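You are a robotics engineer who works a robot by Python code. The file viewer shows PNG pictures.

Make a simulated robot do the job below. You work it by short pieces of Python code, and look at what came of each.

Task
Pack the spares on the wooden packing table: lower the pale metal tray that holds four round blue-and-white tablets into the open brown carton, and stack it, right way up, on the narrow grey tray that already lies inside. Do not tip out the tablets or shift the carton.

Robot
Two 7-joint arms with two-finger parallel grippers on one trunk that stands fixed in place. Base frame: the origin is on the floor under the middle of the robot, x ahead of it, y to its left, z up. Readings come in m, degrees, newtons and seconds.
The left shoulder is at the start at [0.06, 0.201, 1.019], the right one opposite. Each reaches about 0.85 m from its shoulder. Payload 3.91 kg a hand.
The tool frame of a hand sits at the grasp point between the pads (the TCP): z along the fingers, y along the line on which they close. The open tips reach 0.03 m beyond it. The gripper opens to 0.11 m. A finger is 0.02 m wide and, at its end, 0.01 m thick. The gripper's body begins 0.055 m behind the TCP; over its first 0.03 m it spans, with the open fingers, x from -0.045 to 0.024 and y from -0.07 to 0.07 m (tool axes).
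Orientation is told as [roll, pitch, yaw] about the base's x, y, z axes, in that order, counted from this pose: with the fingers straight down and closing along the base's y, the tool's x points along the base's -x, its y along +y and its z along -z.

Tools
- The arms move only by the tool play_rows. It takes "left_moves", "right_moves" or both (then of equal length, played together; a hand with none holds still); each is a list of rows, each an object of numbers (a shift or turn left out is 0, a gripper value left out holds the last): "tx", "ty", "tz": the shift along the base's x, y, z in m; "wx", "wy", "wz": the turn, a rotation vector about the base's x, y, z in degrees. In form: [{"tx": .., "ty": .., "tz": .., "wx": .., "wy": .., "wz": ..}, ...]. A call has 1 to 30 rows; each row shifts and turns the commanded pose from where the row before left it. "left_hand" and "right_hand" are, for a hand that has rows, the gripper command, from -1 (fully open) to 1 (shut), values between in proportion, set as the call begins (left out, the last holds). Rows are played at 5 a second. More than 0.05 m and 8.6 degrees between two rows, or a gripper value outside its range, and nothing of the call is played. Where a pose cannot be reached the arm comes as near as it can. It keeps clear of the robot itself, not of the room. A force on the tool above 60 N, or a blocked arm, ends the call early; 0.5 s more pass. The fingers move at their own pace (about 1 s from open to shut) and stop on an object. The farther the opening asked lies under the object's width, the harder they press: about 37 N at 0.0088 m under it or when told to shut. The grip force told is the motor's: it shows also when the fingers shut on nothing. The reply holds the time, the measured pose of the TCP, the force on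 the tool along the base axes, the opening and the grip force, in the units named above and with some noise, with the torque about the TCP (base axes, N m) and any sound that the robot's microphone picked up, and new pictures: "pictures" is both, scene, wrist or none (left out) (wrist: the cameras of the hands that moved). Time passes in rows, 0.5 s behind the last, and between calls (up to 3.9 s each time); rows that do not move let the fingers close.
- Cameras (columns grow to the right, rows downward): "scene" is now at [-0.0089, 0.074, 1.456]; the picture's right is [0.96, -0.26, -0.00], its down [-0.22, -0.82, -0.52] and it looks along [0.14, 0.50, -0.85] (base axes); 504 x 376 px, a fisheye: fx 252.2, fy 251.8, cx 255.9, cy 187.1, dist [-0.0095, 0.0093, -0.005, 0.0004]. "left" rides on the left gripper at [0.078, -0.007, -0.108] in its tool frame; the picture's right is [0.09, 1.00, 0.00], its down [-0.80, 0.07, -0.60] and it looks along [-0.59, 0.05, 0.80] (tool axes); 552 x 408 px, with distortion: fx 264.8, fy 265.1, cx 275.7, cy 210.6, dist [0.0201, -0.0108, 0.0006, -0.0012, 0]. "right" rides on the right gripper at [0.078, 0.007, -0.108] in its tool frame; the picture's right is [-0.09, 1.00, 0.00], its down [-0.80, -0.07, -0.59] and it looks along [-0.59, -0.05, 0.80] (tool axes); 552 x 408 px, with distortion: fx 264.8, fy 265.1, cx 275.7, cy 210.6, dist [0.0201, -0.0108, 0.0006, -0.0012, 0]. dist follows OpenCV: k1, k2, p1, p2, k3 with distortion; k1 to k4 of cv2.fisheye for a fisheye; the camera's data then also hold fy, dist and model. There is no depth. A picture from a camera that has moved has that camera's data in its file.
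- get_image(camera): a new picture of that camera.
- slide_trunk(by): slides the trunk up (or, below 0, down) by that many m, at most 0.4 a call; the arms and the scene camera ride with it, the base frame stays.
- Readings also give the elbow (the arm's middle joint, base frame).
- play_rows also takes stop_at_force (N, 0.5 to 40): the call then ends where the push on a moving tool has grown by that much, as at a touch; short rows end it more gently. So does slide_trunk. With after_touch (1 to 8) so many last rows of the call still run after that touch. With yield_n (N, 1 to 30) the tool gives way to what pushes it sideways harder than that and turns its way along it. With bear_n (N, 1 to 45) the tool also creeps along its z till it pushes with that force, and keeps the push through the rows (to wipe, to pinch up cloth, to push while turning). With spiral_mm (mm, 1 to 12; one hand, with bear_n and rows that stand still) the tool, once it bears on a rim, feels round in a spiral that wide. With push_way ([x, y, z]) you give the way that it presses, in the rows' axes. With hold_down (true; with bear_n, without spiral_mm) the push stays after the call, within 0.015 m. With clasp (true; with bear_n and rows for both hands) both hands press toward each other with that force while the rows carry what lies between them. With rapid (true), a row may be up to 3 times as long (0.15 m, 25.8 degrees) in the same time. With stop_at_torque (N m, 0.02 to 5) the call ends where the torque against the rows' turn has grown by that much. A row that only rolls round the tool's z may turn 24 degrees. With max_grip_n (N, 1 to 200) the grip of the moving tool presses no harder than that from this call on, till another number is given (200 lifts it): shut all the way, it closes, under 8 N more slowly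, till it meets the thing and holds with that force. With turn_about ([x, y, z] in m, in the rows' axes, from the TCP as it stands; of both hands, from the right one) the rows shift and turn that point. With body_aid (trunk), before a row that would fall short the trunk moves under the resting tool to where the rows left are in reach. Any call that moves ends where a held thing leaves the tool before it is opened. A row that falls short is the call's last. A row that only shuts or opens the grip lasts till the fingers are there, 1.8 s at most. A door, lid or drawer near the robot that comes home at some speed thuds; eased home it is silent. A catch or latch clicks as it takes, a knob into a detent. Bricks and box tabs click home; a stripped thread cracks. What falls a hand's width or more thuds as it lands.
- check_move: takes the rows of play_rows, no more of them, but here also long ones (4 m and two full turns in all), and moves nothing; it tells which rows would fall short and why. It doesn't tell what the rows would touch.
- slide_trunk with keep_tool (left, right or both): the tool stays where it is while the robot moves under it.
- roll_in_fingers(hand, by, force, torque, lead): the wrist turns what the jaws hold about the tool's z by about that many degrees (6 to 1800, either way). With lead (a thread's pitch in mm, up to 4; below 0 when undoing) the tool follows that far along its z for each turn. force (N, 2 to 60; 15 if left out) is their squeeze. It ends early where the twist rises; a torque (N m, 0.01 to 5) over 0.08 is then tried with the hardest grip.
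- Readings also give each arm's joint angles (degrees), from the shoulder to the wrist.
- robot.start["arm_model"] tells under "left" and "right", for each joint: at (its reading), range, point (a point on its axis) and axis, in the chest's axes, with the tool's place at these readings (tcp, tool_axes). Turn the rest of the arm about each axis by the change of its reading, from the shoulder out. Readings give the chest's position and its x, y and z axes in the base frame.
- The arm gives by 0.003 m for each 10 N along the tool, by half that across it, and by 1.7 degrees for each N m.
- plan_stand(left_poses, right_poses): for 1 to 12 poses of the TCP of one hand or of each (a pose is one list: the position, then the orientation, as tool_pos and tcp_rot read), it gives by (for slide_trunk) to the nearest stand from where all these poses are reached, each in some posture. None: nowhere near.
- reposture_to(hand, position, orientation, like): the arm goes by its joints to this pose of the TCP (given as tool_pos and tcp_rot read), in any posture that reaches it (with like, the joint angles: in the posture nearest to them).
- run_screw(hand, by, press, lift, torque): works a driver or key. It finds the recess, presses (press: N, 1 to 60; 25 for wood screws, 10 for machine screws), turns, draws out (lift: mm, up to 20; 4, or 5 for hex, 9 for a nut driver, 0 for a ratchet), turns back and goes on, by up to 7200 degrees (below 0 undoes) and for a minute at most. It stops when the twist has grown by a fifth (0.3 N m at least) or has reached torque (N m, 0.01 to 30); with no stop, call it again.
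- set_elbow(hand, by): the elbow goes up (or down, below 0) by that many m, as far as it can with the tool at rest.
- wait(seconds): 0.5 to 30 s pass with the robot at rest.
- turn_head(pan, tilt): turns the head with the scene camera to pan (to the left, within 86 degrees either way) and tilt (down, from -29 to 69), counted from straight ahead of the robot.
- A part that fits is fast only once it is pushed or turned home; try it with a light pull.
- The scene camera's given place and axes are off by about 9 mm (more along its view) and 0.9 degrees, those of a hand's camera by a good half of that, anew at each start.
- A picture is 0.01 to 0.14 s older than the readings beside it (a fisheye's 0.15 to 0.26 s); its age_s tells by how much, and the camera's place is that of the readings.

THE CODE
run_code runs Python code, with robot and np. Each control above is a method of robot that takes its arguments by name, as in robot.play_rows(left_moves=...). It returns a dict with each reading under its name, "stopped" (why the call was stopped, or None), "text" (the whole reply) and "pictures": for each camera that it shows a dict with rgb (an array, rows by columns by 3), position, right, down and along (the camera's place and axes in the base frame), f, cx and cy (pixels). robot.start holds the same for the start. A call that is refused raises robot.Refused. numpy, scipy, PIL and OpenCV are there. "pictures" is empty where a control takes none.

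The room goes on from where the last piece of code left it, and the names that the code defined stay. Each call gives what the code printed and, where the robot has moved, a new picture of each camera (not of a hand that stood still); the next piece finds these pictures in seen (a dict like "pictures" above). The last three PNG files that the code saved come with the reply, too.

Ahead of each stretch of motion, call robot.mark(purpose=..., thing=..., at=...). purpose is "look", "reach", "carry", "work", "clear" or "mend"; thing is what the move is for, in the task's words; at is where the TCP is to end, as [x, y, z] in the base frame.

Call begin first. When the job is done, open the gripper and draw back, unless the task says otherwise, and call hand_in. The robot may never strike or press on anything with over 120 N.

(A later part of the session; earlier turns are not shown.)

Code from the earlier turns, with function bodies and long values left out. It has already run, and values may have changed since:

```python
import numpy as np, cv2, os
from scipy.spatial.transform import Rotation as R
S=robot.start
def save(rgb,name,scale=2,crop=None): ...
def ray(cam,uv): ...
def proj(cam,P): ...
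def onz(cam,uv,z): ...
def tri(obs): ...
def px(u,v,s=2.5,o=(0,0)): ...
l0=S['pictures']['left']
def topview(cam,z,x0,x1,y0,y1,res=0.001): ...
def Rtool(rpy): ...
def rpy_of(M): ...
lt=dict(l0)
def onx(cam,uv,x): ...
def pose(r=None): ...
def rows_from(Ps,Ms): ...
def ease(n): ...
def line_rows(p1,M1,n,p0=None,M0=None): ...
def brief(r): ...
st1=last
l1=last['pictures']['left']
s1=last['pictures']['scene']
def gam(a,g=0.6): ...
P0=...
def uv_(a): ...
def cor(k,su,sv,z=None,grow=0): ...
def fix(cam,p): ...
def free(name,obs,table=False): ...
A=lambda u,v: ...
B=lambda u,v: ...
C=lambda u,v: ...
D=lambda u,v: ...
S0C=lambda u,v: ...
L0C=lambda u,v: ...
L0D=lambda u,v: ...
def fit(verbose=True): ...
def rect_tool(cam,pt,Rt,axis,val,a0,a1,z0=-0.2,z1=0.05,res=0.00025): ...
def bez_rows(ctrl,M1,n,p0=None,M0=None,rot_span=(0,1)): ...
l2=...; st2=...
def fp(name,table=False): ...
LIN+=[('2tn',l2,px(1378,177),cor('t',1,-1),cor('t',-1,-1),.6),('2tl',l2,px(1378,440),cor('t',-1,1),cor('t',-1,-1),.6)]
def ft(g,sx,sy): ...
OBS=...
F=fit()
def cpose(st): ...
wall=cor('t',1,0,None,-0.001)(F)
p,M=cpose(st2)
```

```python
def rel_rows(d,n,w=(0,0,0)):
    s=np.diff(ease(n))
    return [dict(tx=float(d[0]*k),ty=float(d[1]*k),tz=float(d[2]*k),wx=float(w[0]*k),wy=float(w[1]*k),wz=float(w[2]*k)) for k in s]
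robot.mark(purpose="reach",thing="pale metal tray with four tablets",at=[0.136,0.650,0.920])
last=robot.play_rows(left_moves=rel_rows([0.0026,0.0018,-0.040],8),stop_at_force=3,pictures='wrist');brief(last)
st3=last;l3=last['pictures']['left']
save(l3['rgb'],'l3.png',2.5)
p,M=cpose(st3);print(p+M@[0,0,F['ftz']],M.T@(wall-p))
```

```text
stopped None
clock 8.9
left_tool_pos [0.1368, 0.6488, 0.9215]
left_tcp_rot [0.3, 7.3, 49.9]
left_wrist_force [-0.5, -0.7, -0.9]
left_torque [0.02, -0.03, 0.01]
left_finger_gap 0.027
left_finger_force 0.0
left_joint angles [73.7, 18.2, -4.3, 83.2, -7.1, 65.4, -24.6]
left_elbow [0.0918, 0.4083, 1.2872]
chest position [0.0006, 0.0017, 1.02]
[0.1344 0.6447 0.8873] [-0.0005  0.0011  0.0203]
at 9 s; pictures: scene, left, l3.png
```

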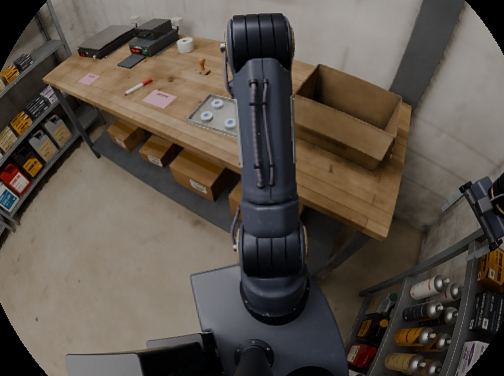

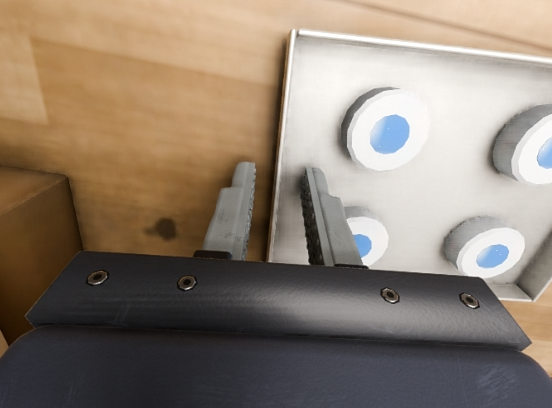

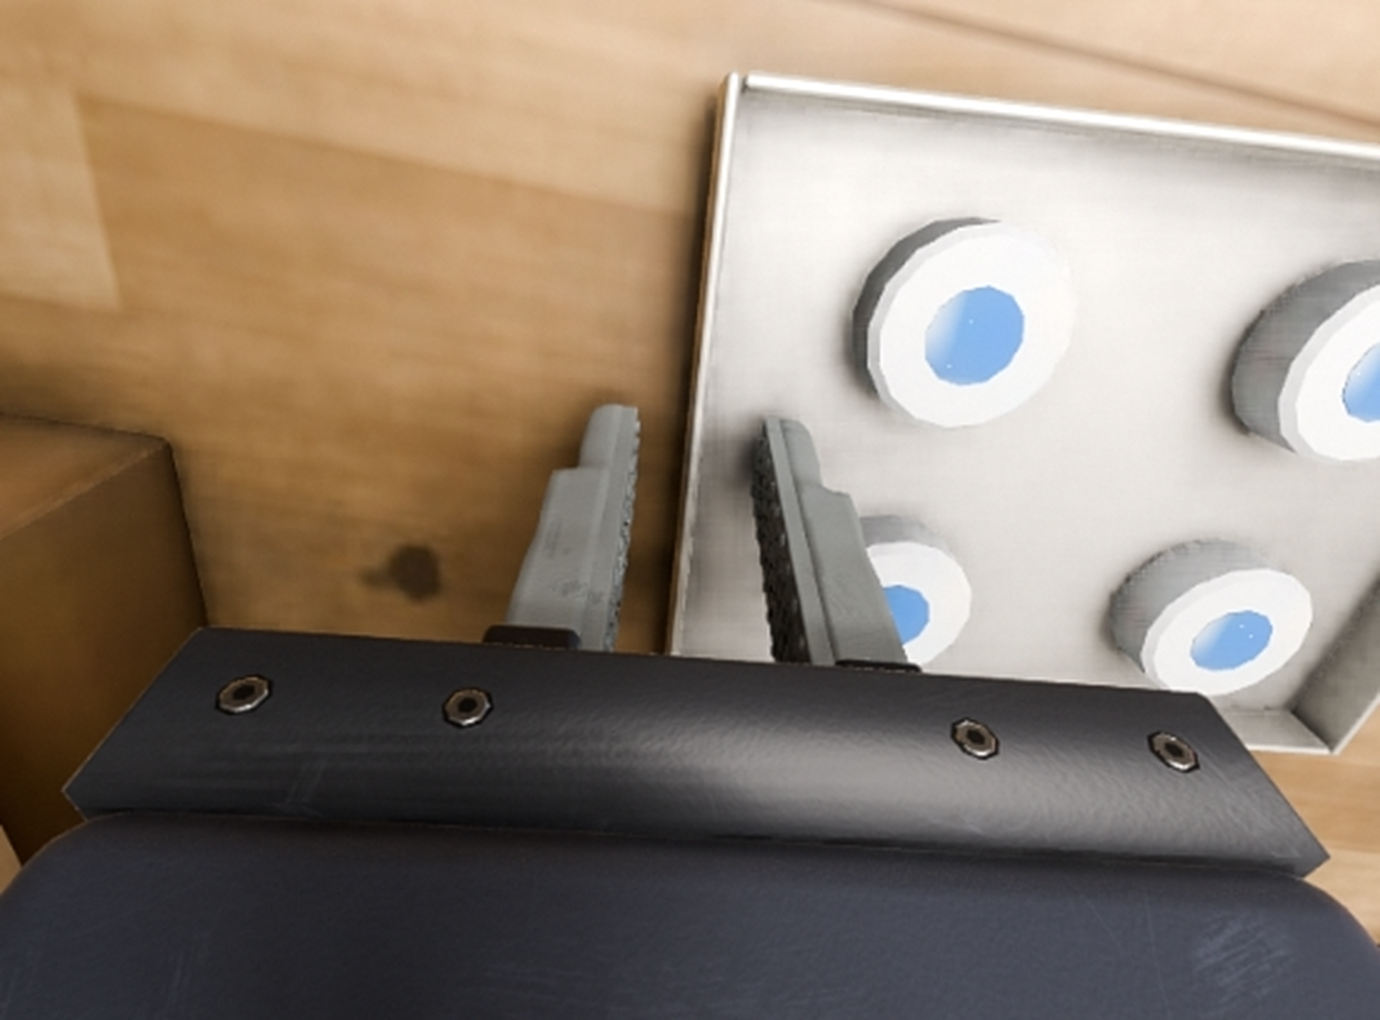

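```python
OBS+=[('3k1',l3,px(416,571),fp('k1',True),.8),('3t+-',l3,px(728,71),cor('t',1,-1),.6),('3t-+',l3,px(1337,754),cor('t',-1,1),.6),
('3tab2',l3,px(975,335),fp('tab2'),.6),('3tab4',l3,px(1231,640),fp('tab4'),.6),('3c--b',l3,px(167,440),cor('c',-1,-1,0,0.004),.8),('3pl',l3,px(120,309),fp('plank',True),.8)]
LIN+=[('3tn',l3,px(1378,145),cor('t',1,-1),cor('t',-1,-1),.6)]
F=fit();print(F['ftz'],F['ftg'])
wall=cor('t',1,0,None,-0.001)(F);p,M=cpose(st3);print(wall,p+M@[0,0,F['ftz']],M.T@(wall-p))
```

```text
zt 0.8815±0.0032; cx 0.4131±0.0010; cy 0.5440±0.0008; ca 45.0514±0.1801; cL 0.2798±0.0010; cW 0.1982±0.0008; cz 1.0389±0.0031; gx 0.4136±0.0010; gy 0.5441±0.0008; ga 44.9761±0.2008; gL 0.2390±0.0019; gW 0.1189±0.0013; gz 0.8933±0.0041; tx 0.0615±0.0005; ty 0.7084±0.0006; ta 49.9929±0.1747; tL 0.1948±0.0011; tW 0.1474±0.0008; tz 0.8995±0.0033; l0 0.4072±0.1264; l1 -0.0968±0.1198; l2 -0.1877±0.1102; l3 -0.0008±0.0004; l4 -0.0009±0.0016; l5 0.0033±0.0025; s0 -0.0299±0.2795; s1 0.5573±0.2882; s2 0.2708±0.1971; s3 -0.0012±0.0042; s4 0.0010±0.0037
[('k1', array([0. , 0.3])), ('k1', array([-0.2,  0.2])), ('k2', array([0. , 0.1])), ('k2', array([-0.1,  0.1])), ('k3', array([-0.1,  0.1])), ('k3', array([-0.2, -0. ])), ('tab1', array([-0.1,  0.1])), ('tab1', array([0.1, 0.1])), ('tab1', array([-0. ,  0.4])), ('tab2', array([-0.7,  0. ])), ('tab2', array([0.1, 0.9])), ('ink1', array([ 0.2, -0.2])), ('ink1', array([-0.1, -0.1])), ('ink1', array([ 0.5, -0.3])), ('ink2', array([0.3, 0. ])), ('ink2', array([-0.2, -0.2])), ('ink2', array([0.4, 0.1])), ('ink3', array([0.1, 0. ])), ('ink3', array([-0.1, -0.1])), ('ink4', array([-0.1, -0.1])), ('ink4', array([-0.1, -0.2])), ('t++', array([0.2, 0.9])), ('t++', array([-0.6,  0. ])), ('t++', array([ 0.9, -0.5])), ('t++b', array([-0. ,  0.2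])), ('t+-', array([ 0.3, -1. ])), ('t--', array([-0.1, -0.5])), ('t-+', array([ 0.5, -0.1])), ('c--', array([-0.5,  0.1])), ('c-+', array([0.1, 0.2])), ('c++', array([-0.2, -0.4])), ('c++f', array([-0.5, -0. ])), ('c-+f', array([ 1.9, -0.6])), ('c-+', array([-0.5, -0.7])), ('c++', array([-0.1, -0.5])), ('c+-', array([ 0.3, -0. ])), ('c--b', array([-0.6, -0.1])), ('c+-b', array([-0.9,  0.8])), ('c--b', array([ 1. , -0.4])), ('g+-', array([-0.1, -0.2])), ('g++', array([0.1, 0.2])), ('g--', array([-0. ,  0.2])), ('g-+', array([ 0. , -0.2])), ('2k1', array([-0.6, -2. ])), ('2t+-', array([-0.9, -3.4])), ('2t++', array([-0.2, -1. ])), ('2t-+', array([-0.6, -1.3])), ('2tab2', array([-0.1, -1.5])), ('2c--b', array([-1.3, -2.5])), ('plank', array([-1.4, -2. ])), ('plank', array([1.2, 0. ])), ('tab3', array([0., 0.])), ('tab3', array([0.1, 0.1])), ('tab4', array([ 0.3, -0.9])), ('tab4', array([-0.3,  0.4])), ('f', array([-0.1, -0. ])), ('f', array([0.2, 0.2])), ('f', array([-0.6, -0.5])), ('f', array([-0.8,  0.2])), ('f', array([-1.2,  0.5])), ('f', array([-0.1, -0.2])), ('f', array([0.6, 0.5])), ('3k1', array([0.6, 1.3])), ('3t+-', array([1.9, 2. ])), ('3t-+', array([1.3, 1.5])), ('3tab2', array([0.4, 2. ])), ('3tab4', array([-0.3,  0.8])), ('3c--b', array([1.7, 0.8])), ('3pl', array([1.1, 1.8])), ('gfar', np.float64(-0.1)), ('gfar', np.float64(0.1)), ('cnear', np.float64(-0.9)), ('cleft', np.float64(-0.2)), ('cleft', np.float64(1.7)), ('cright', np.float64(-1.0)), ('cfloor', np.float64(-0.1)), ('cfloor', np.float64(-0.4)), ('cfloorR', np.float64(-0.2)), ('2tn', np.float64(1.3)), ('2tl', np.float64(1.1)), ('3tn', np.float64(-0.3))]
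0.03219610636946737 0.0011590361007403776
[0.1353 0.6465 0.8995] [0.1345 0.6448 0.8888] [-0.0004  0.0005  0.0213]
at 9 s; pictures: none, as the robot has not moved
```

```python
robot.mark(purpose="reach",thing="pale metal tray with four tablets",at=[0.137,0.649,0.919])
last=robot.play_rows(left_moves=[dict(tz=-0.0025)],stop_at_force=2.5);brief(last)
if last['left_wrist_force'][2]<3:
    last=robot.play_rows(left_moves=[dict(tz=0)],left_hand=1,pictures='wrist');brief(last)
    st4=last;l4=last['pictures']['left'];save(l4['rgb'],'l4.png',2.5)
    print(last['text'])
```

```text
stopped None
clock 9.5
left_tool_pos [0.1366, 0.6494, 0.9192]
left_tcp_rot [0.4, 7.2, 49.9]
left_wrist_force [0.4, -1.3, -0.4]
left_torque [-0.02, -0.02, 0.01]
left_finger_gap 0.027
left_finger_force 0.1
left_joint angles [73.7, 18.4, -4.3, 83.3, -7.1, 65.1, -24.6]
left_elbow [0.0901, 0.4098, 1.2864]
chest position [0.0006, 0.0017, 1.02]
stopped None
clock 10.2
left_tool_pos [0.138, 0.6489, 0.9187]
left_tcp_rot [0.3, 7.3, 49.9]
left_wrist_force [0.4, -1.1, 0.1]
left_torque [-0.01, 0.0, 0.02]
left_finger_gap 0.0024
left_finger_force 36.6
left_joint angles [73.6, 18.3, -4.3, 83.4, -7.1, 65.1, -24.5]
left_elbow [0.0917, 0.4102, 1.2863]
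chest position [0.0006, 0.0017, 1.02]
clock: 10.2
left_tool_pos: [0.138, 0.6489, 0.9187]
left_tcp_rot: [0.3, 7.3, 49.9]
left_wrist_force: [0.4, -1.1, 0.1]
left_mean force: [-0.05, -0.26, 0.22]
left_torque: [-0.01, 0.0, 0.02]
left_finger_gap: 0.0024
left_finger_force: 36.6
left_joint angles: [73.6, 18.3, -4.3, 83.4, -7.1, 65.1, -24.5]
left_elbow: [0.0917, 0.4102, 1.2863]
right_tool_pos: [0.437, 0.0866, 1.0891]
right_tcp_rot: [-0.1, 0.1, 0.0]
right_wrist_force: [-0.1, -0.4, 0.5]
right_mean force: [0.13, 0.11, 0.08]
right_torque: [0.0, -0.01, -0.02]
right_finger_gap: 0.11
right_finger_force: 0.1
right_joint angles: [-47.8, 41.8, -7.1, 65.5, -10.0, 86.6, 43.7]
right_elbow: [0.2086, -0.1335, 1.3144]
left joints allow a turn about the tool's z of: [160.0, -240.0]
trunk travel left (down, up): [-0.463, 0.127]
chest position: [0.0006, 0.0017, 1.02]
chest axes: [[1.0, 0.0, -0.0012], [0.0, 1.0, -0.0017], [0.0012, 0.0017, 1.0]]
head pan, tilt: [74.8, 58.4]
at 10 s; pictures: scene, left, l4.png
```

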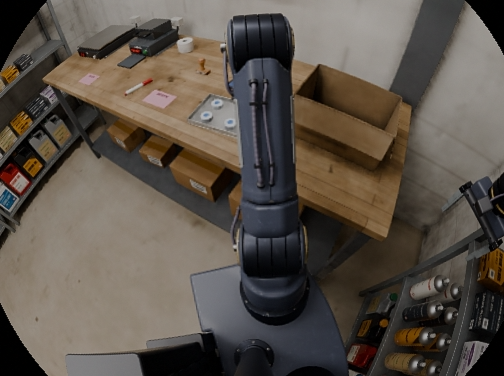

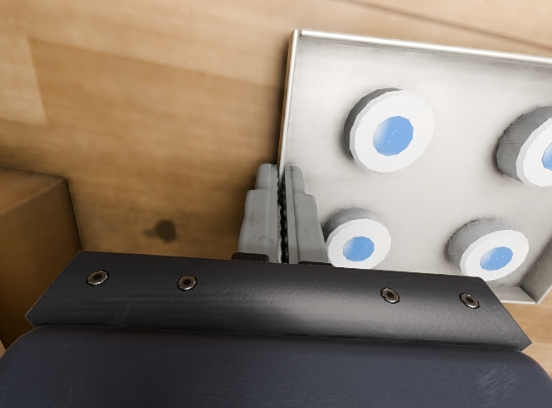

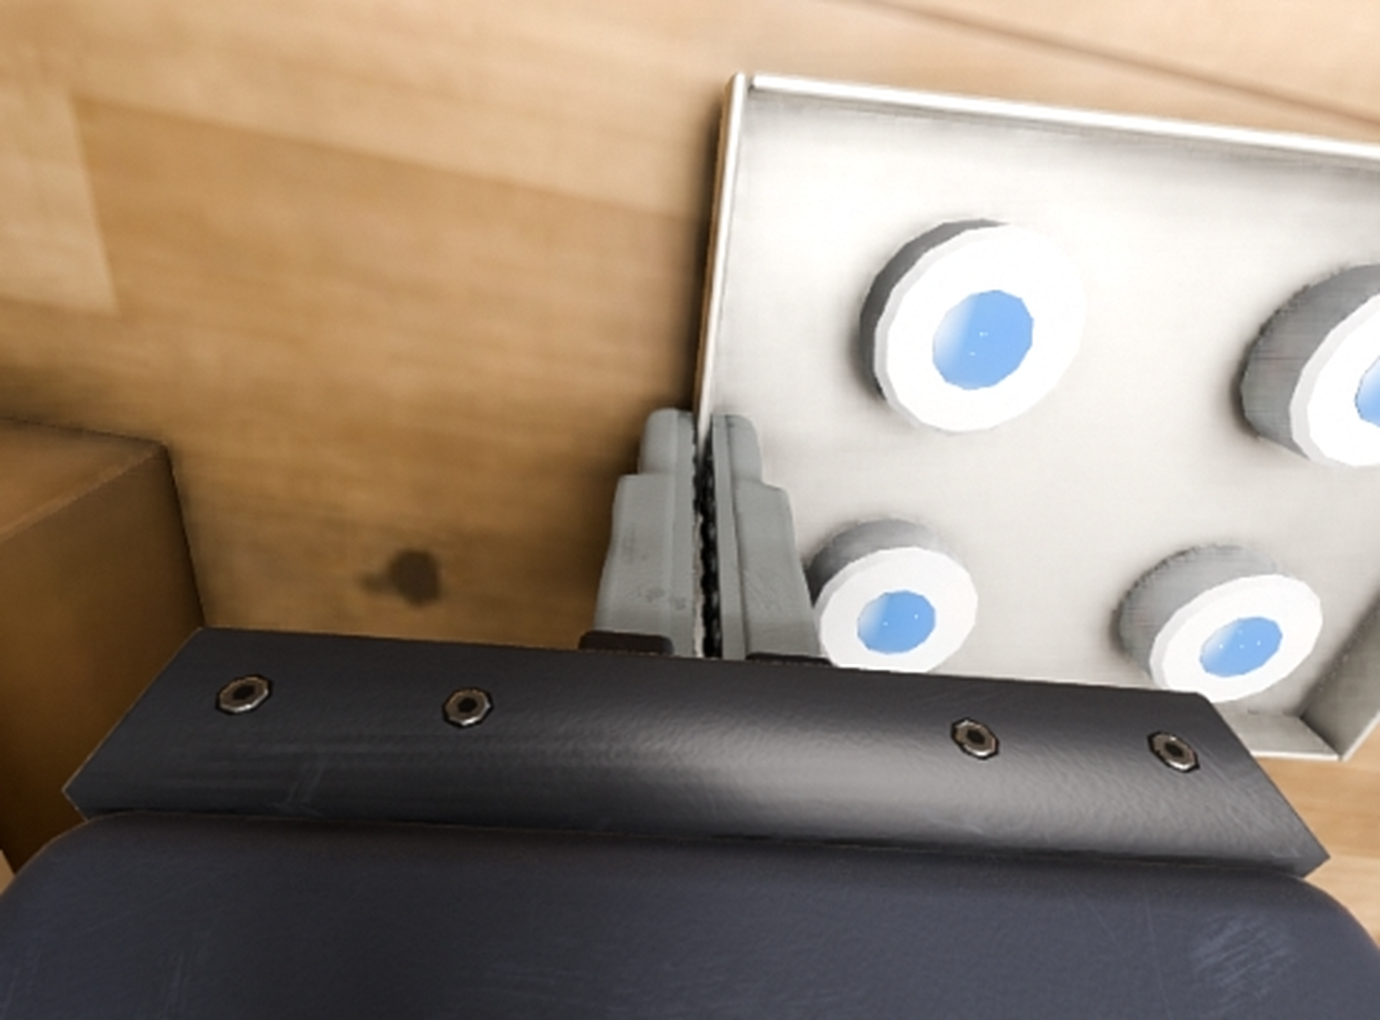

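```python
robot.mark(purpose="carry",thing="pale metal tray with four tablets",at=[0.470,0.493,0.934])
last=robot.play_rows(left_moves=rel_rows([0,0,0.04],5),pictures='both');brief(last)
st5=last;l5=last['pictures']['left'];s5=last['pictures']['scene'];save(l5['rgb'],'l5.png',2.5)
```

```text
stopped None
clock 11.5
left_tool_pos [0.1369, 0.649, 0.958]
left_tcp_rot [0.2, 7.2, 49.9]
left_wrist_force [-0.5, 0.2, 0.3]
left_torque [0.01, -0.01, -0.01]
left_finger_gap 0.0039
left_finger_force 0.0
left_joint angles [73.0, 15.1, -4.5, 80.8, -7.0, 70.9, -25.0]
left_elbow [0.0848, 0.3921, 1.2994]
chest position [0.0006, 0.0016, 1.0201]
at 12 s; pictures: scene, left, l5.png
```

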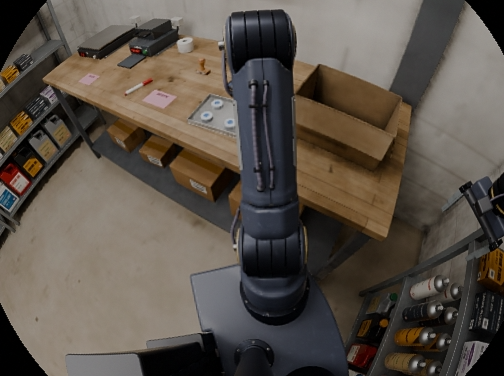

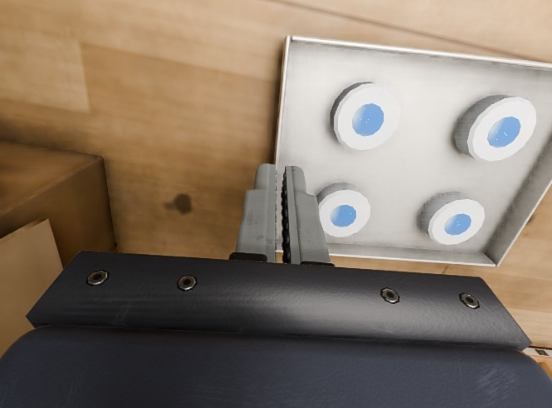

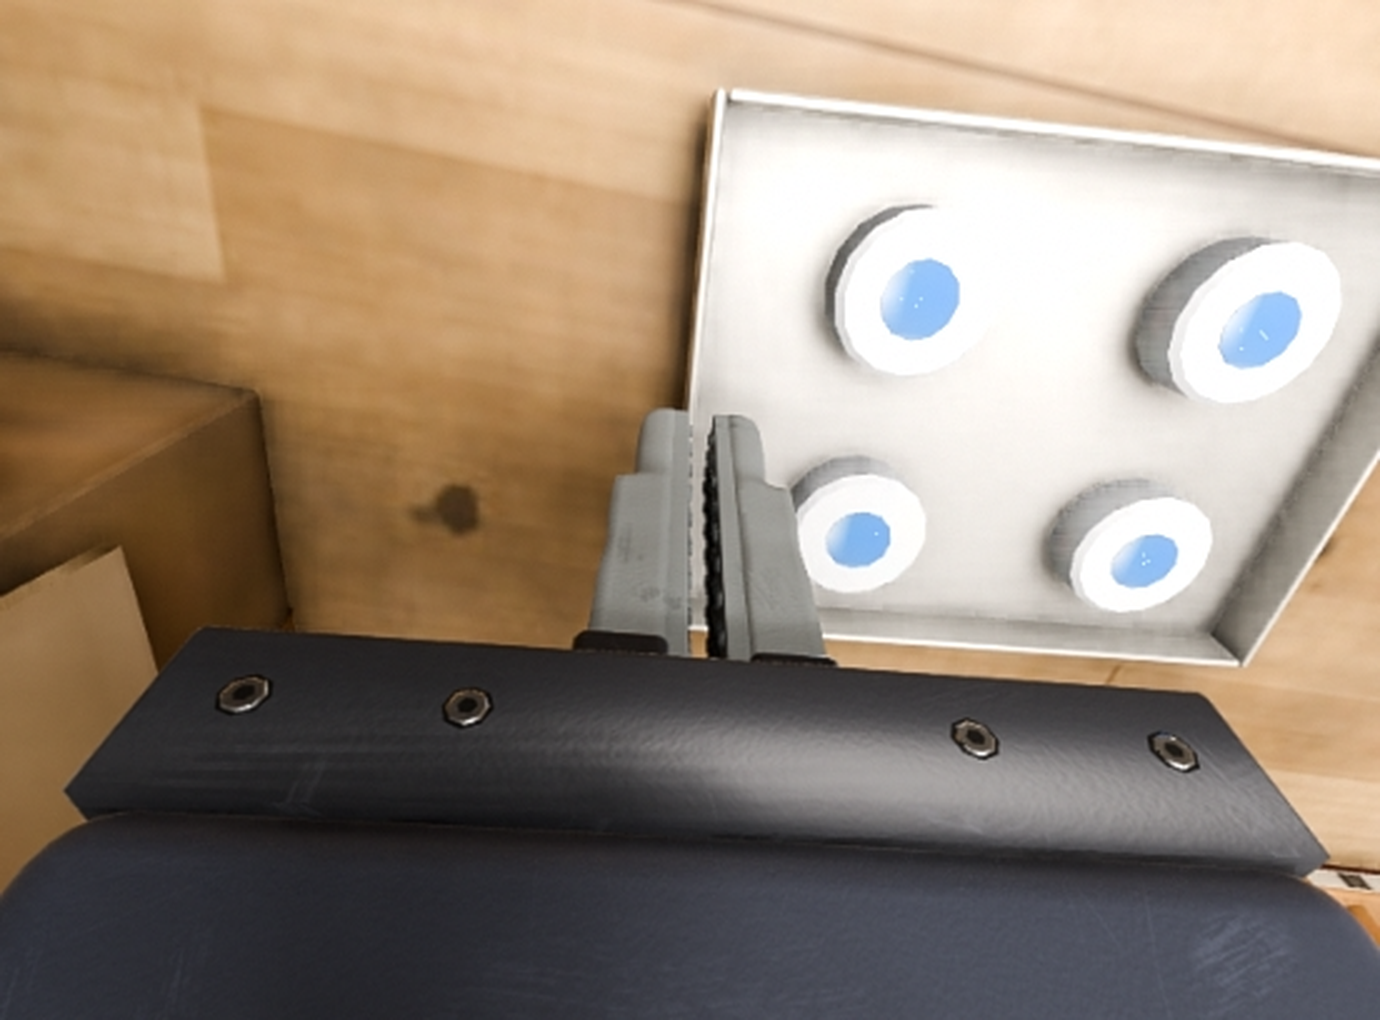

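```python
print(st5['text'])
r=robot.get_image(camera='left');print(r.keys(), r['text'])
l5b=r['pictures']['left'];save(l5b['rgb'],'l5b.png',2.5)
```

```text
clock: 11.5
left_tool_pos: [0.1369, 0.649, 0.958]
left_tcp_rot: [0.2, 7.2, 49.9]
left_wrist_force: [-0.5, 0.2, 0.3]
left_torque: [0.01, -0.01, -0.01]
left_finger_gap: 0.0039
left_finger_force: 0.0
left_joint angles: [73.0, 15.1, -4.5, 80.8, -7.0, 70.9, -25.0]
left_elbow: [0.0848, 0.3921, 1.2994]
right_tool_pos: [0.437, 0.0866, 1.0891]
right_tcp_rot: [-0.1, 0.1, 0.0]
right_wrist_force: [-0.1, 0.5, -0.8]
right_torque: [0.02, -0.03, -0.02]
right_finger_gap: 0.11
right_finger_force: 0.0
right_joint angles: [-47.8, 41.8, -7.1, 65.5, -10.0, 86.6, 43.7]
right_elbow: [0.2086, -0.1335, 1.3144]
left joints allow a turn about the tool's z of: [150.0, -240.0]
trunk travel left (down, up): [-0.463, 0.127]
chest position: [0.0006, 0.0016, 1.0201]
chest axes: [[1.0, 0.0, -0.0012], [0.0, 1.0, -0.0017], [0.0012, 0.0017, 1.0]]
head pan, tilt: [74.8, 58.4]
dict_keys(['stopped', 'text', 'taken', 'pictures']) taken
at 12 s; pictures: l5b.png
```

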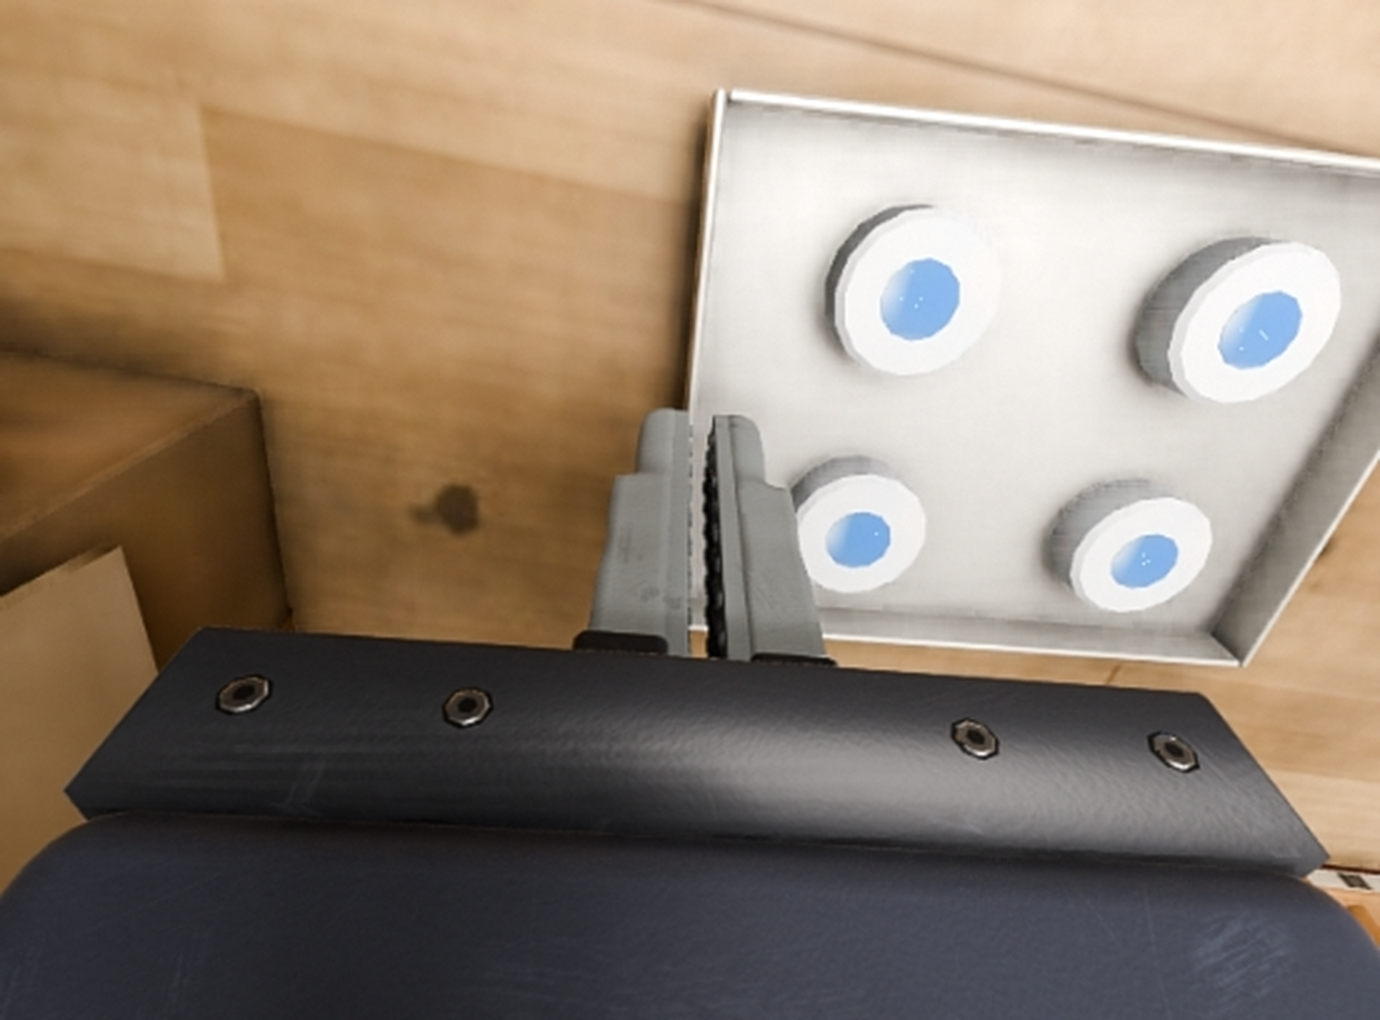

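```python
r=robot.wait(seconds=0.5);brief(r);last=r
for nm,c,pts in (('l2',l2,dict(knot=(455,513),plank=(226,290),cb=(258,399),a=(713,107),b=(1233,671),t2=(908,310),t3=(1243,342),t4=(1132,568))),
                 ('l5',l5b,dict(knot=(458,508),plank=(224,283),cb=(260,393),a=(716,89),b=(1247,667),t2=(919,298),t3=(1260,329),t4=(1145,560)))):
    print(nm,{k:onz(fix(c,F),px(*v),F['zt'] if k in('knot','plank','cb') else F['tz'])[:2] for k,v in pts.items()})
```

```text
stopped None
clock 12.0
left_tool_pos [0.1368, 0.6492, 0.9577]
left_tcp_rot [0.2, 7.2, 49.9]
left_wrist_force [-0.2, 0.3, -0.5]
left_torque [0.0, 0.01, -0.01]
left_finger_gap 0.0001
left_finger_force 27.4
left_joint angles [73.0, 15.1, -4.5, 80.8, -6.9, 70.9, -25.0]
left_elbow [0.0848, 0.3921, 1.2994]
chest position [0.0006, 0.0016, 1.02]
l2 {'knot': array([0.2193, 0.6351]), 'plank': array([0.2208, 0.5499]), 'cb': array([0.2392, 0.5744]), 'a': array([0.0892, 0.591 ]), 'b': array([0.0342, 0.8293]), 't2': array([0.0727, 0.6556]), 't3': array([0.0044, 0.7136]), 't4': array([0.0498, 0.7672])}
l5 {'knot': array([0.2179, 0.6338]), 'plank': array([0.2204, 0.5488]), 'cb': array([0.2377, 0.5737]), 'a': array([0.0889, 0.5888]), 'b': array([0.0332, 0.8267]), 't2': array([0.0716, 0.6538]), 't3': array([0.0036, 0.711 ]), 't4': array([0.0485, 0.7641])}
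at 12 s; pictures: scene, left
```

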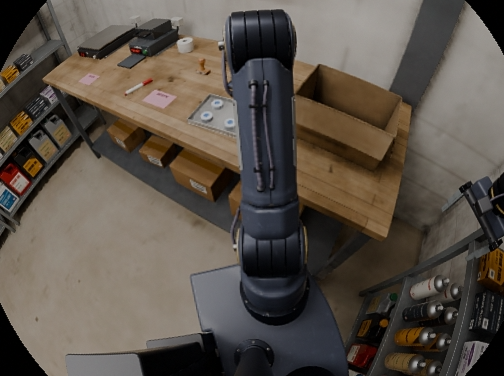

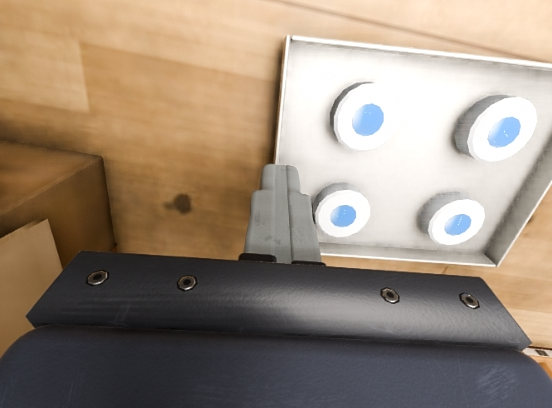

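```python
robot.mark(purpose="mend",thing="pale metal tray with four tablets",at=[0.137,0.649,0.918])
last=robot.play_rows(left_moves=rel_rows([0.0001,-0.0003,-0.0400],8),left_hand=0.6,stop_at_force=3,pictures='wrist');brief(last)
st6=last;l6=last['pictures']['left'];save(l6['rgb'],'l6.png',2.5)
```

```text
stopped None
clock 14.3
left_tool_pos [0.1381, 0.6483, 0.9191]
left_tcp_rot [0.2, 7.2, 49.9]
left_wrist_force [0.5, 0.4, -0.8]
left_torque [-0.01, -0.01, 0.0]
left_finger_gap 0.0218
left_finger_force 0.1
left_joint angles [73.1, 18.4, -5.0, 83.5, -6.8, 65.0, -24.8]
left_elbow [0.0915, 0.4098, 1.2867]
chest position [0.0006, 0.0017, 1.02]
at 14 s; pictures: scene, left, l6.png
```

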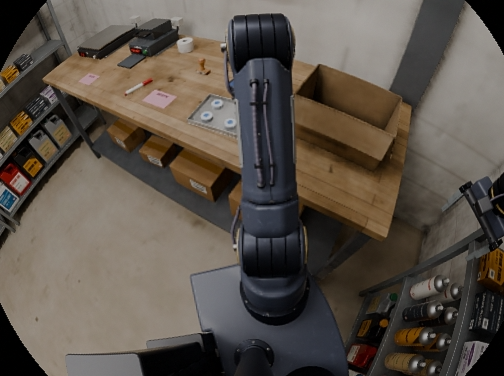

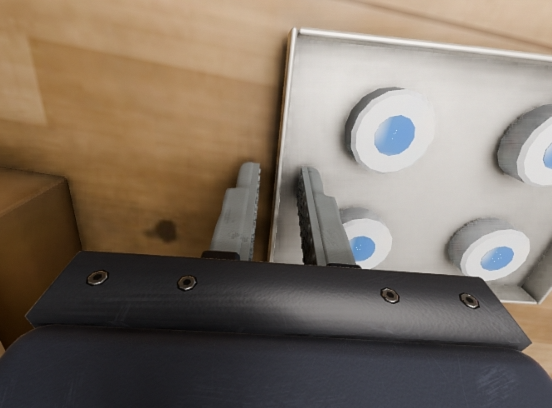

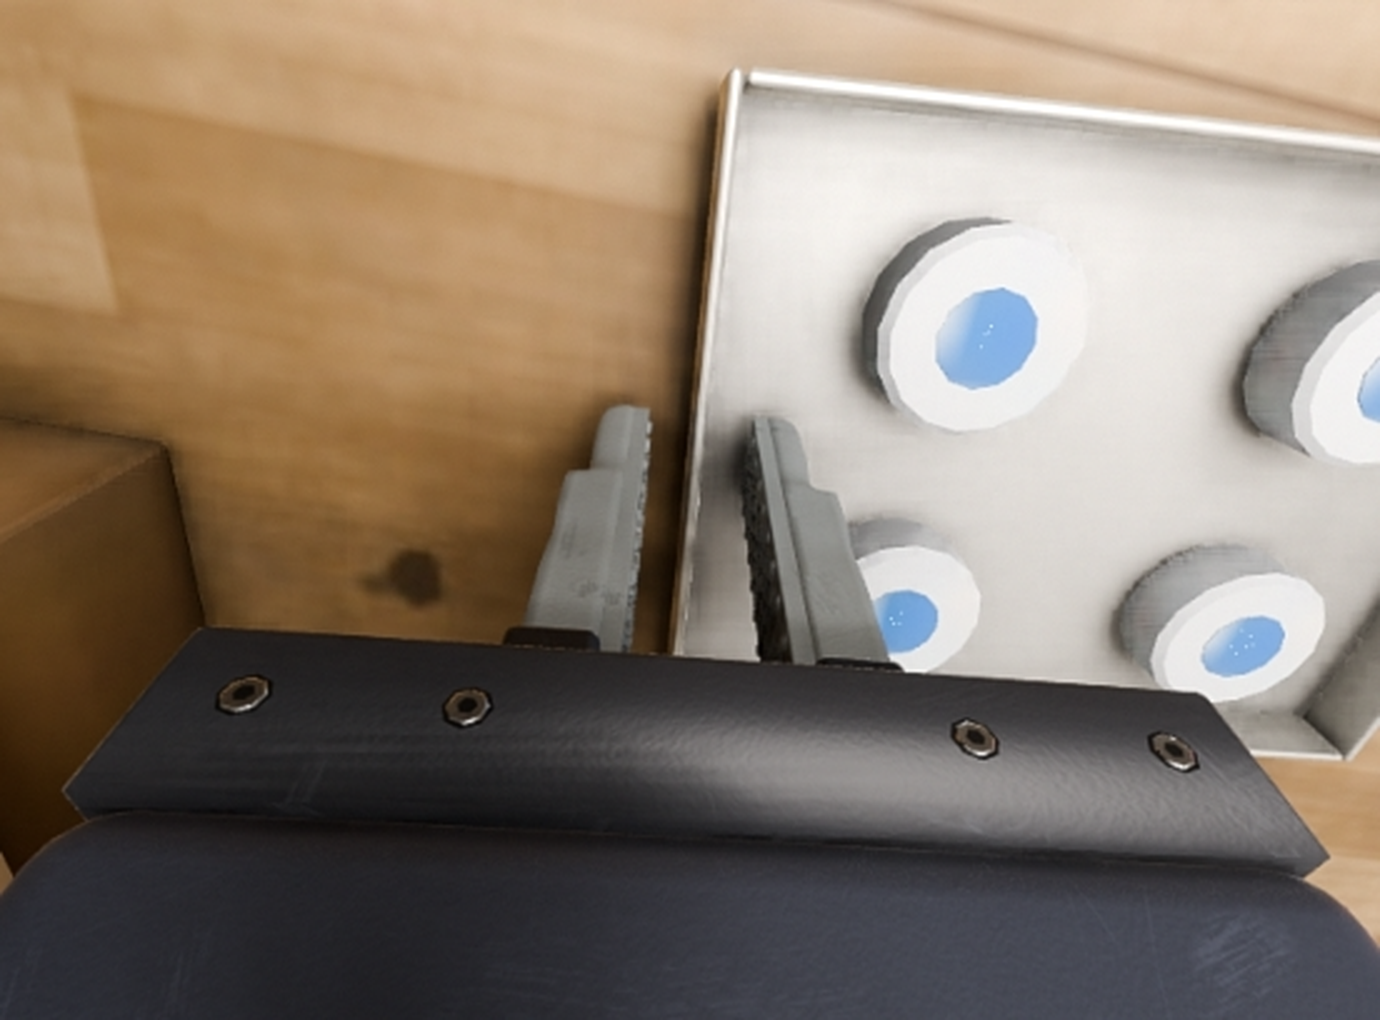

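```python
last=robot.play_rows(left_moves=[dict(tz=0)]*4,left_hand=1,pictures='wrist');brief(last)
st7=last;l7=last['pictures']['left']
if last['left_finger_force']>30 and last['left_finger_gap']>0.001:
    robot.mark(purpose="carry",thing="pale metal tray with four tablets",at=[0.470,0.493,0.934])
    last=robot.play_rows(left_moves=rel_rows([0,0,0.025],5),pictures='both');brief(last)
    st8=last;l8=last['pictures']['left'];s8=last['pictures']['scene'];save(l7['rgb'],'l7.png',2.5);save(l8['rgb'],'l8.png',2.5)
```

```text
stopped None
clock 15.7
left_tool_pos [0.1393, 0.6497, 0.918]
left_tcp_rot [0.1, 7.3, 50.0]
left_wrist_force [0.1, 0.4, 1.1]
left_torque [-0.26, 0.13, 0.05]
left_finger_gap 0.0025
left_finger_force 36.8
left_joint angles [73.1, 18.5, -5.0, 83.3, -6.8, 65.1, -24.6]
left_elbow [0.0915, 0.4079, 1.2837]
chest position [0.0006, 0.0017, 1.02]
stopped None
clock 17.1
left_tool_pos [0.1386, 0.6478, 0.9426]
left_tcp_rot [-0.2, 7.2, 50.0]
left_wrist_force [0.0, -0.2, -3.9]
left_torque [-0.28, -0.33, 0.0]
left_finger_gap 0.0027
left_finger_force 36.8
left_joint angles [72.7, 16.3, -5.1, 81.9, -6.5, 69.0, -25.1]
left_elbow [0.0881, 0.3959, 1.2923]
chest position [0.0006, 0.002, 1.02]
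at 17 s; pictures: scene, left, l7.png, l8.png
```

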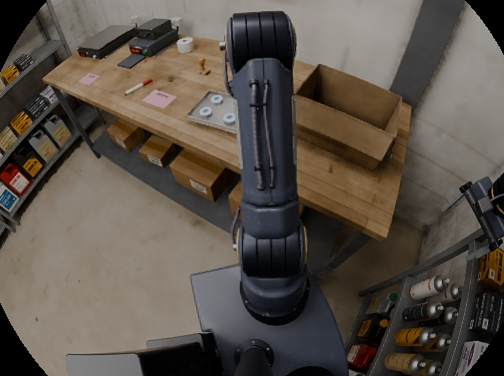

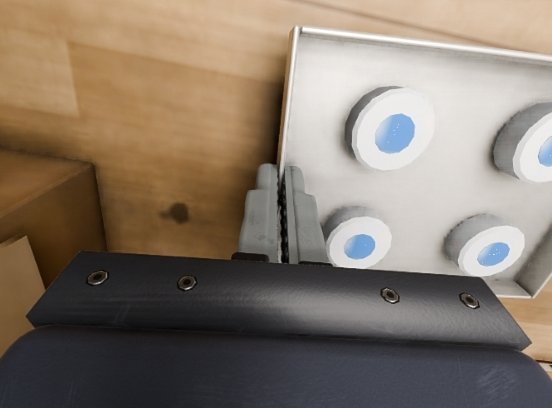

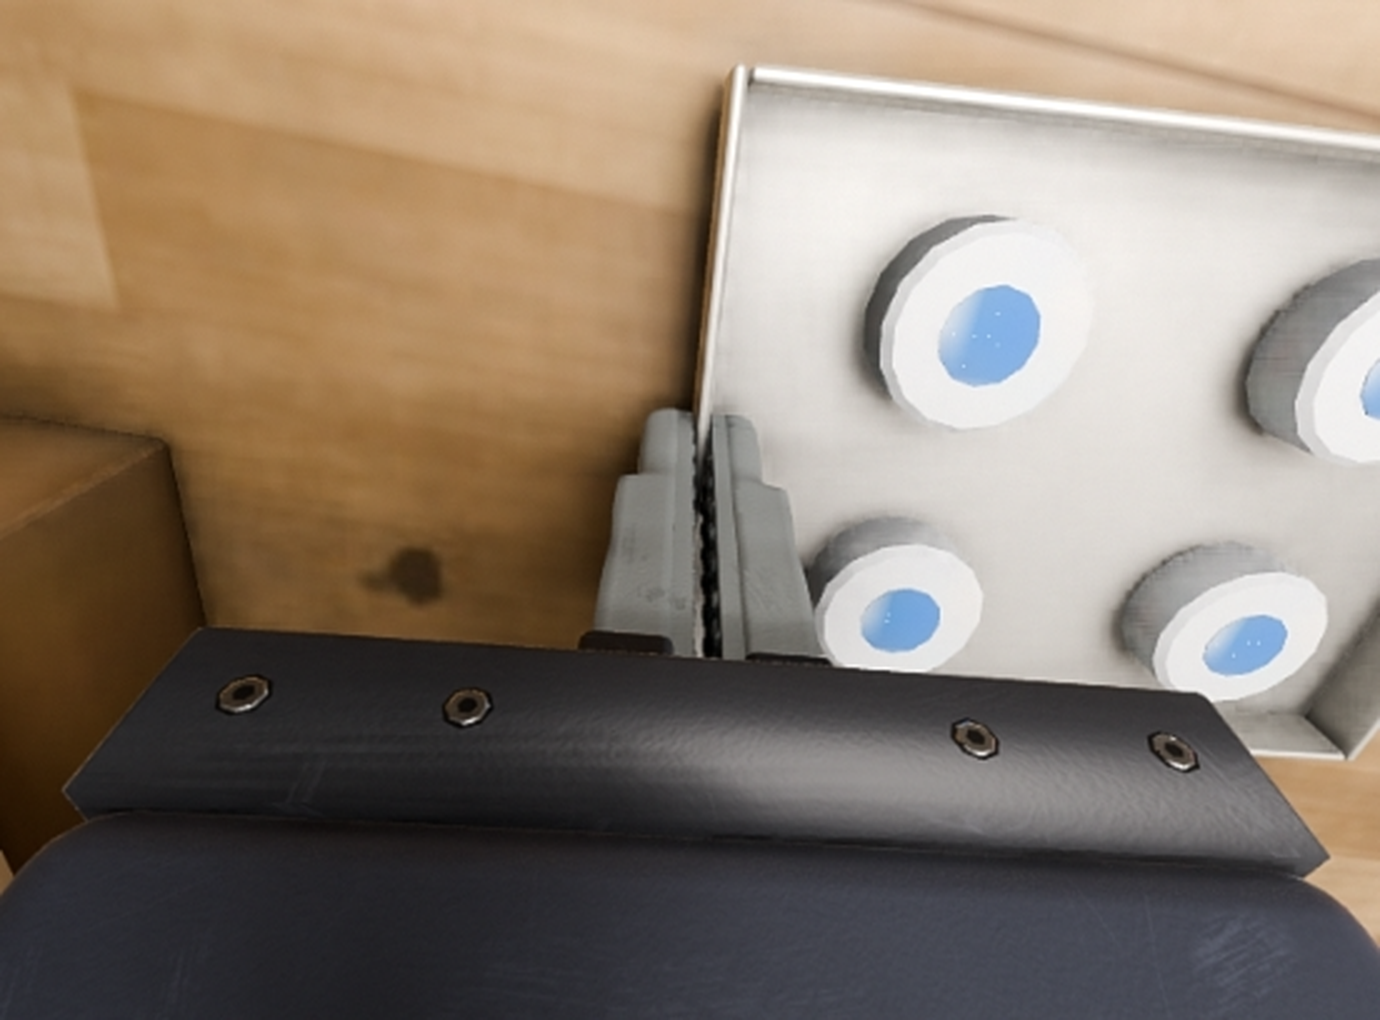

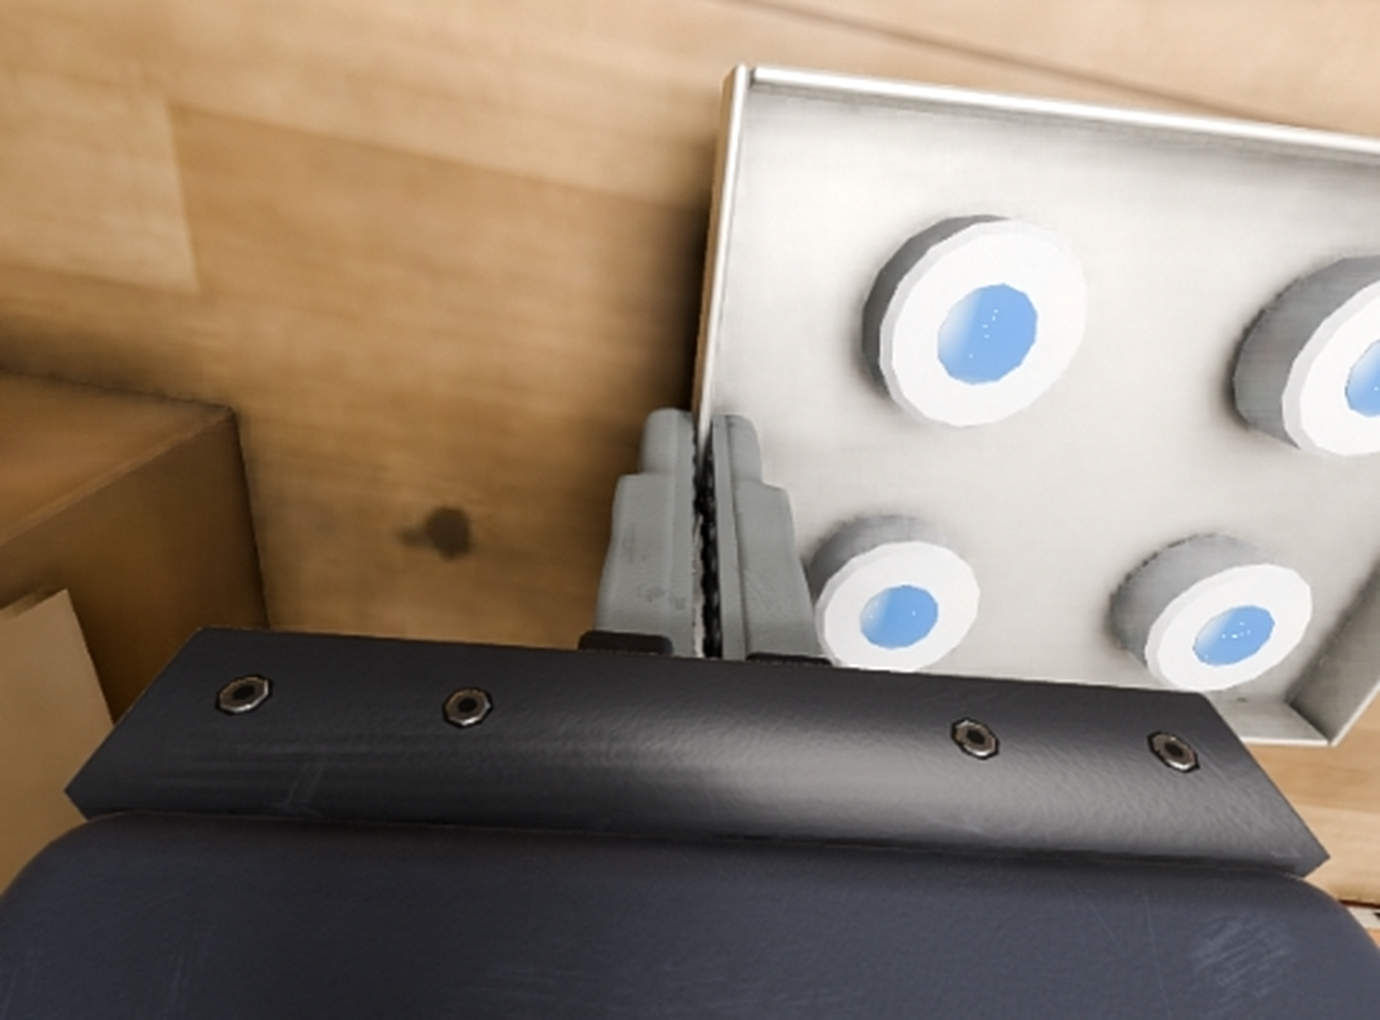

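```python
def track(a,b,pts,win=31):
    g=lambda c:cv2.cvtColor(np.asarray(c['rgb']).astype(np.uint8),cv2.COLOR_RGB2GRAY)
    p0=np.array(pts,np.float32).reshape(-1,1,2)
    p1,_,_=cv2.calcOpticalFlowPyrLK(g(a),g(b),p0,None,winSize=(win,win),maxLevel=1)
    return p1.reshape(-1,2)
def blue(c):
    a=np.asarray(c['rgb']).astype(int);m=((a[...,2]-a[...,0])>45)&(a[...,2]>110)
    n,lab,stt,cen=cv2.connectedComponentsWithStats(m.astype(np.uint8))
    return [(cen[i].round(1).tolist(),int(stt[i,4])) for i in range(1,n) if stt[i,4]>150]
r=robot.wait(seconds=0.5);last=r;brief(r);print(r.get('left_mean force'))
l8b=robot.get_image(camera='left')['pictures']['left']
for c in (l7,l8,l8b): print(blue(c))
# sag from far corner
def sag(c,uvpix,st):
    p,M=cpose(st);cc=fix(c,F)
    best=None
    for a in np.arange(-1,10,0.05):
        q=R.from_rotvec(axT*a,degrees=True).apply(cornT-wallT)+wallT
        e=np.linalg.norm(proj(fix(lt,F),q)[0]-uvpix)
        if best is None or e<best[0]:best=(e,a)
    return best
p7,M7=cpose(st7);c7=fix(l7,F)
cA=onz(c7,px(735,64),F['tz']);cB=onz(c7,px(1352,762),F['tz']);print(cA,cB,(cA+cB)/2,np.linalg.norm(cA-cB),p7,pose(st7)[0])
tu,tv=uv_(50);tc=(cA+cB)/2
wallT=M7.T@(tc+tu*0.0965-p7);cornT=M7.T@(cB-p7);axT=M7.T@(-tv);cenT=M7.T@(tc-p7)
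print(wallT,cenT,sag(l7,px(1352,762),st7),sag(l8,px(1337,747),st8))
```

```text
stopped None
clock 17.6
left_tool_pos [0.1387, 0.6479, 0.9425]
left_tcp_rot [-0.2, 7.2, 50.0]
left_wrist_force [0.3, 0.4, -4.2]
left_torque [-0.3, -0.32, 0.0]
left_finger_gap 0.0027
left_finger_force 37.1
left_joint angles [72.8, 16.3, -5.1, 81.9, -6.5, 68.9, -25.1]
left_elbow [0.0881, 0.3959, 1.2923]
chest position [0.0006, 0.002, 1.02]
[-0.26, -0.05, -4.24]
[([397.2, 134.3], 1095), ([360.9, 248.0], 557), ([499.3, 258.1], 493)]
[([396.2, 133.7], 1063), ([546.3, 156.0], 198), ([360.4, 246.6], 542), ([494.4, 254.2], 467)]
[([396.2, 133.7], 1045), ([546.4, 156.0], 190), ([360.4, 246.6], 536), ([494.4, 254.0], 452)]
[0.0883 0.5891 0.8995] [0.0339 0.8253 0.8995] [0.0611 0.7072 0.8995] 0.24237718327103105 [0.1379 0.6489 0.9175] [0.1393 0.6497 0.918 ]
[ 0.0023 -0.0002  0.0184] [0.0023 0.0963 0.0186] (np.float64(0.47902764142165266), np.float64(0.10000000000000098)) (np.float64(0.9541102110690995), np.float64(1.6000000000000023))
at 18 s; pictures: scene
```

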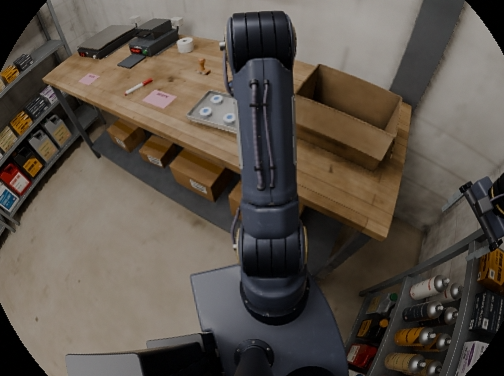

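```python
cu,cvv=uv_(45.0);cc0=np.array([0.4132,0.5443,0])
tgt=cc0+0.076*cu+0.005*cvv
p,M=pose()
M1=R.from_rotvec([0,0,-5.0],degrees=True).as_matrix()@M
rows,Ps=bez_rows([[p[0],p[1],1.13],[0.15,0.643,1.135],[0.30,0.57,1.125],[0.45,0.503,1.125],[tgt[0],tgt[1],1.105]],M1,23)
for q in Ps: print(round(float((q-cc0)@cu),3),round(float((q-cc0)@cvv),3),round(q[2]-0.0365-F['cz'],3),end=' | ')
ck=robot.check_move(left_moves=rows+[dict(tz=-0.175)])['text'];print(ck)
if 'every row' in ck:
    robot.mark(purpose="carry",thing="pale metal tray with four tablets",at=[float(tgt[0]),float(tgt[1]),0.933])
    last=robot.play_rows(left_moves=rows,pictures='both');brief(last)
    st9=last;l9=last['pictures']['left'];s9=last['pictures']['scene'];save(l9['rgb'],'l9.png',2.5);save(gam(s9['rgb']),'s9.png',6,(250,0,430,180));print(blue(l9))
```

```text
-0.267 -0.121 -0.133 | -0.267 -0.121 -0.131 | -0.267 -0.121 -0.124 | -0.267 -0.121 -0.112 | -0.267 -0.121 -0.096 | -0.266 -0.12 -0.077 | -0.265 -0.12 -0.053 | -0.261 -0.118 -0.027 | -0.251 -0.115 0.0 | -0.232 -0.108 0.023 | -0.204 -0.098 0.038 | -0.173 -0.087 0.045 | -0.141 -0.075 0.048 | -0.109 -0.064 0.049 | -0.078 -0.053 0.049 | -0.049 -0.042 0.048 | -0.021 -0.032 0.046 | 0.004 -0.022 0.044 | 0.025 -0.014 0.042 | 0.044 -0.007 0.04 | 0.058 -0.002 0.037 | 0.068 0.002 0.034 | 0.074 0.004 0.031 | 0.076 0.005 0.03 | every row is in reach
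stopped None
clock 23.2
left_tool_pos [0.4694, 0.494, 1.1062]
left_tcp_rot [0.1, 7.3, 44.9]
left_wrist_force [-0.1, 0.3, -3.1]
left_torque [-0.3, -0.34, 0.01]
left_finger_gap 0.0027
left_finger_force 37.5
left_joint angles [30.1, 29.6, 12.7, 44.9, -23.0, 104.9, 20.6]
left_elbow [0.2038, 0.3818, 1.2679]
chest position [0.0015, 0.0016, 1.0204]
[([395.6, 133.5], 1115), ([545.8, 154.7], 239), ([360.2, 246.4], 553), ([493.5, 253.5], 475)]
at 23 s; pictures: scene, left, l9.png, s9.png
```

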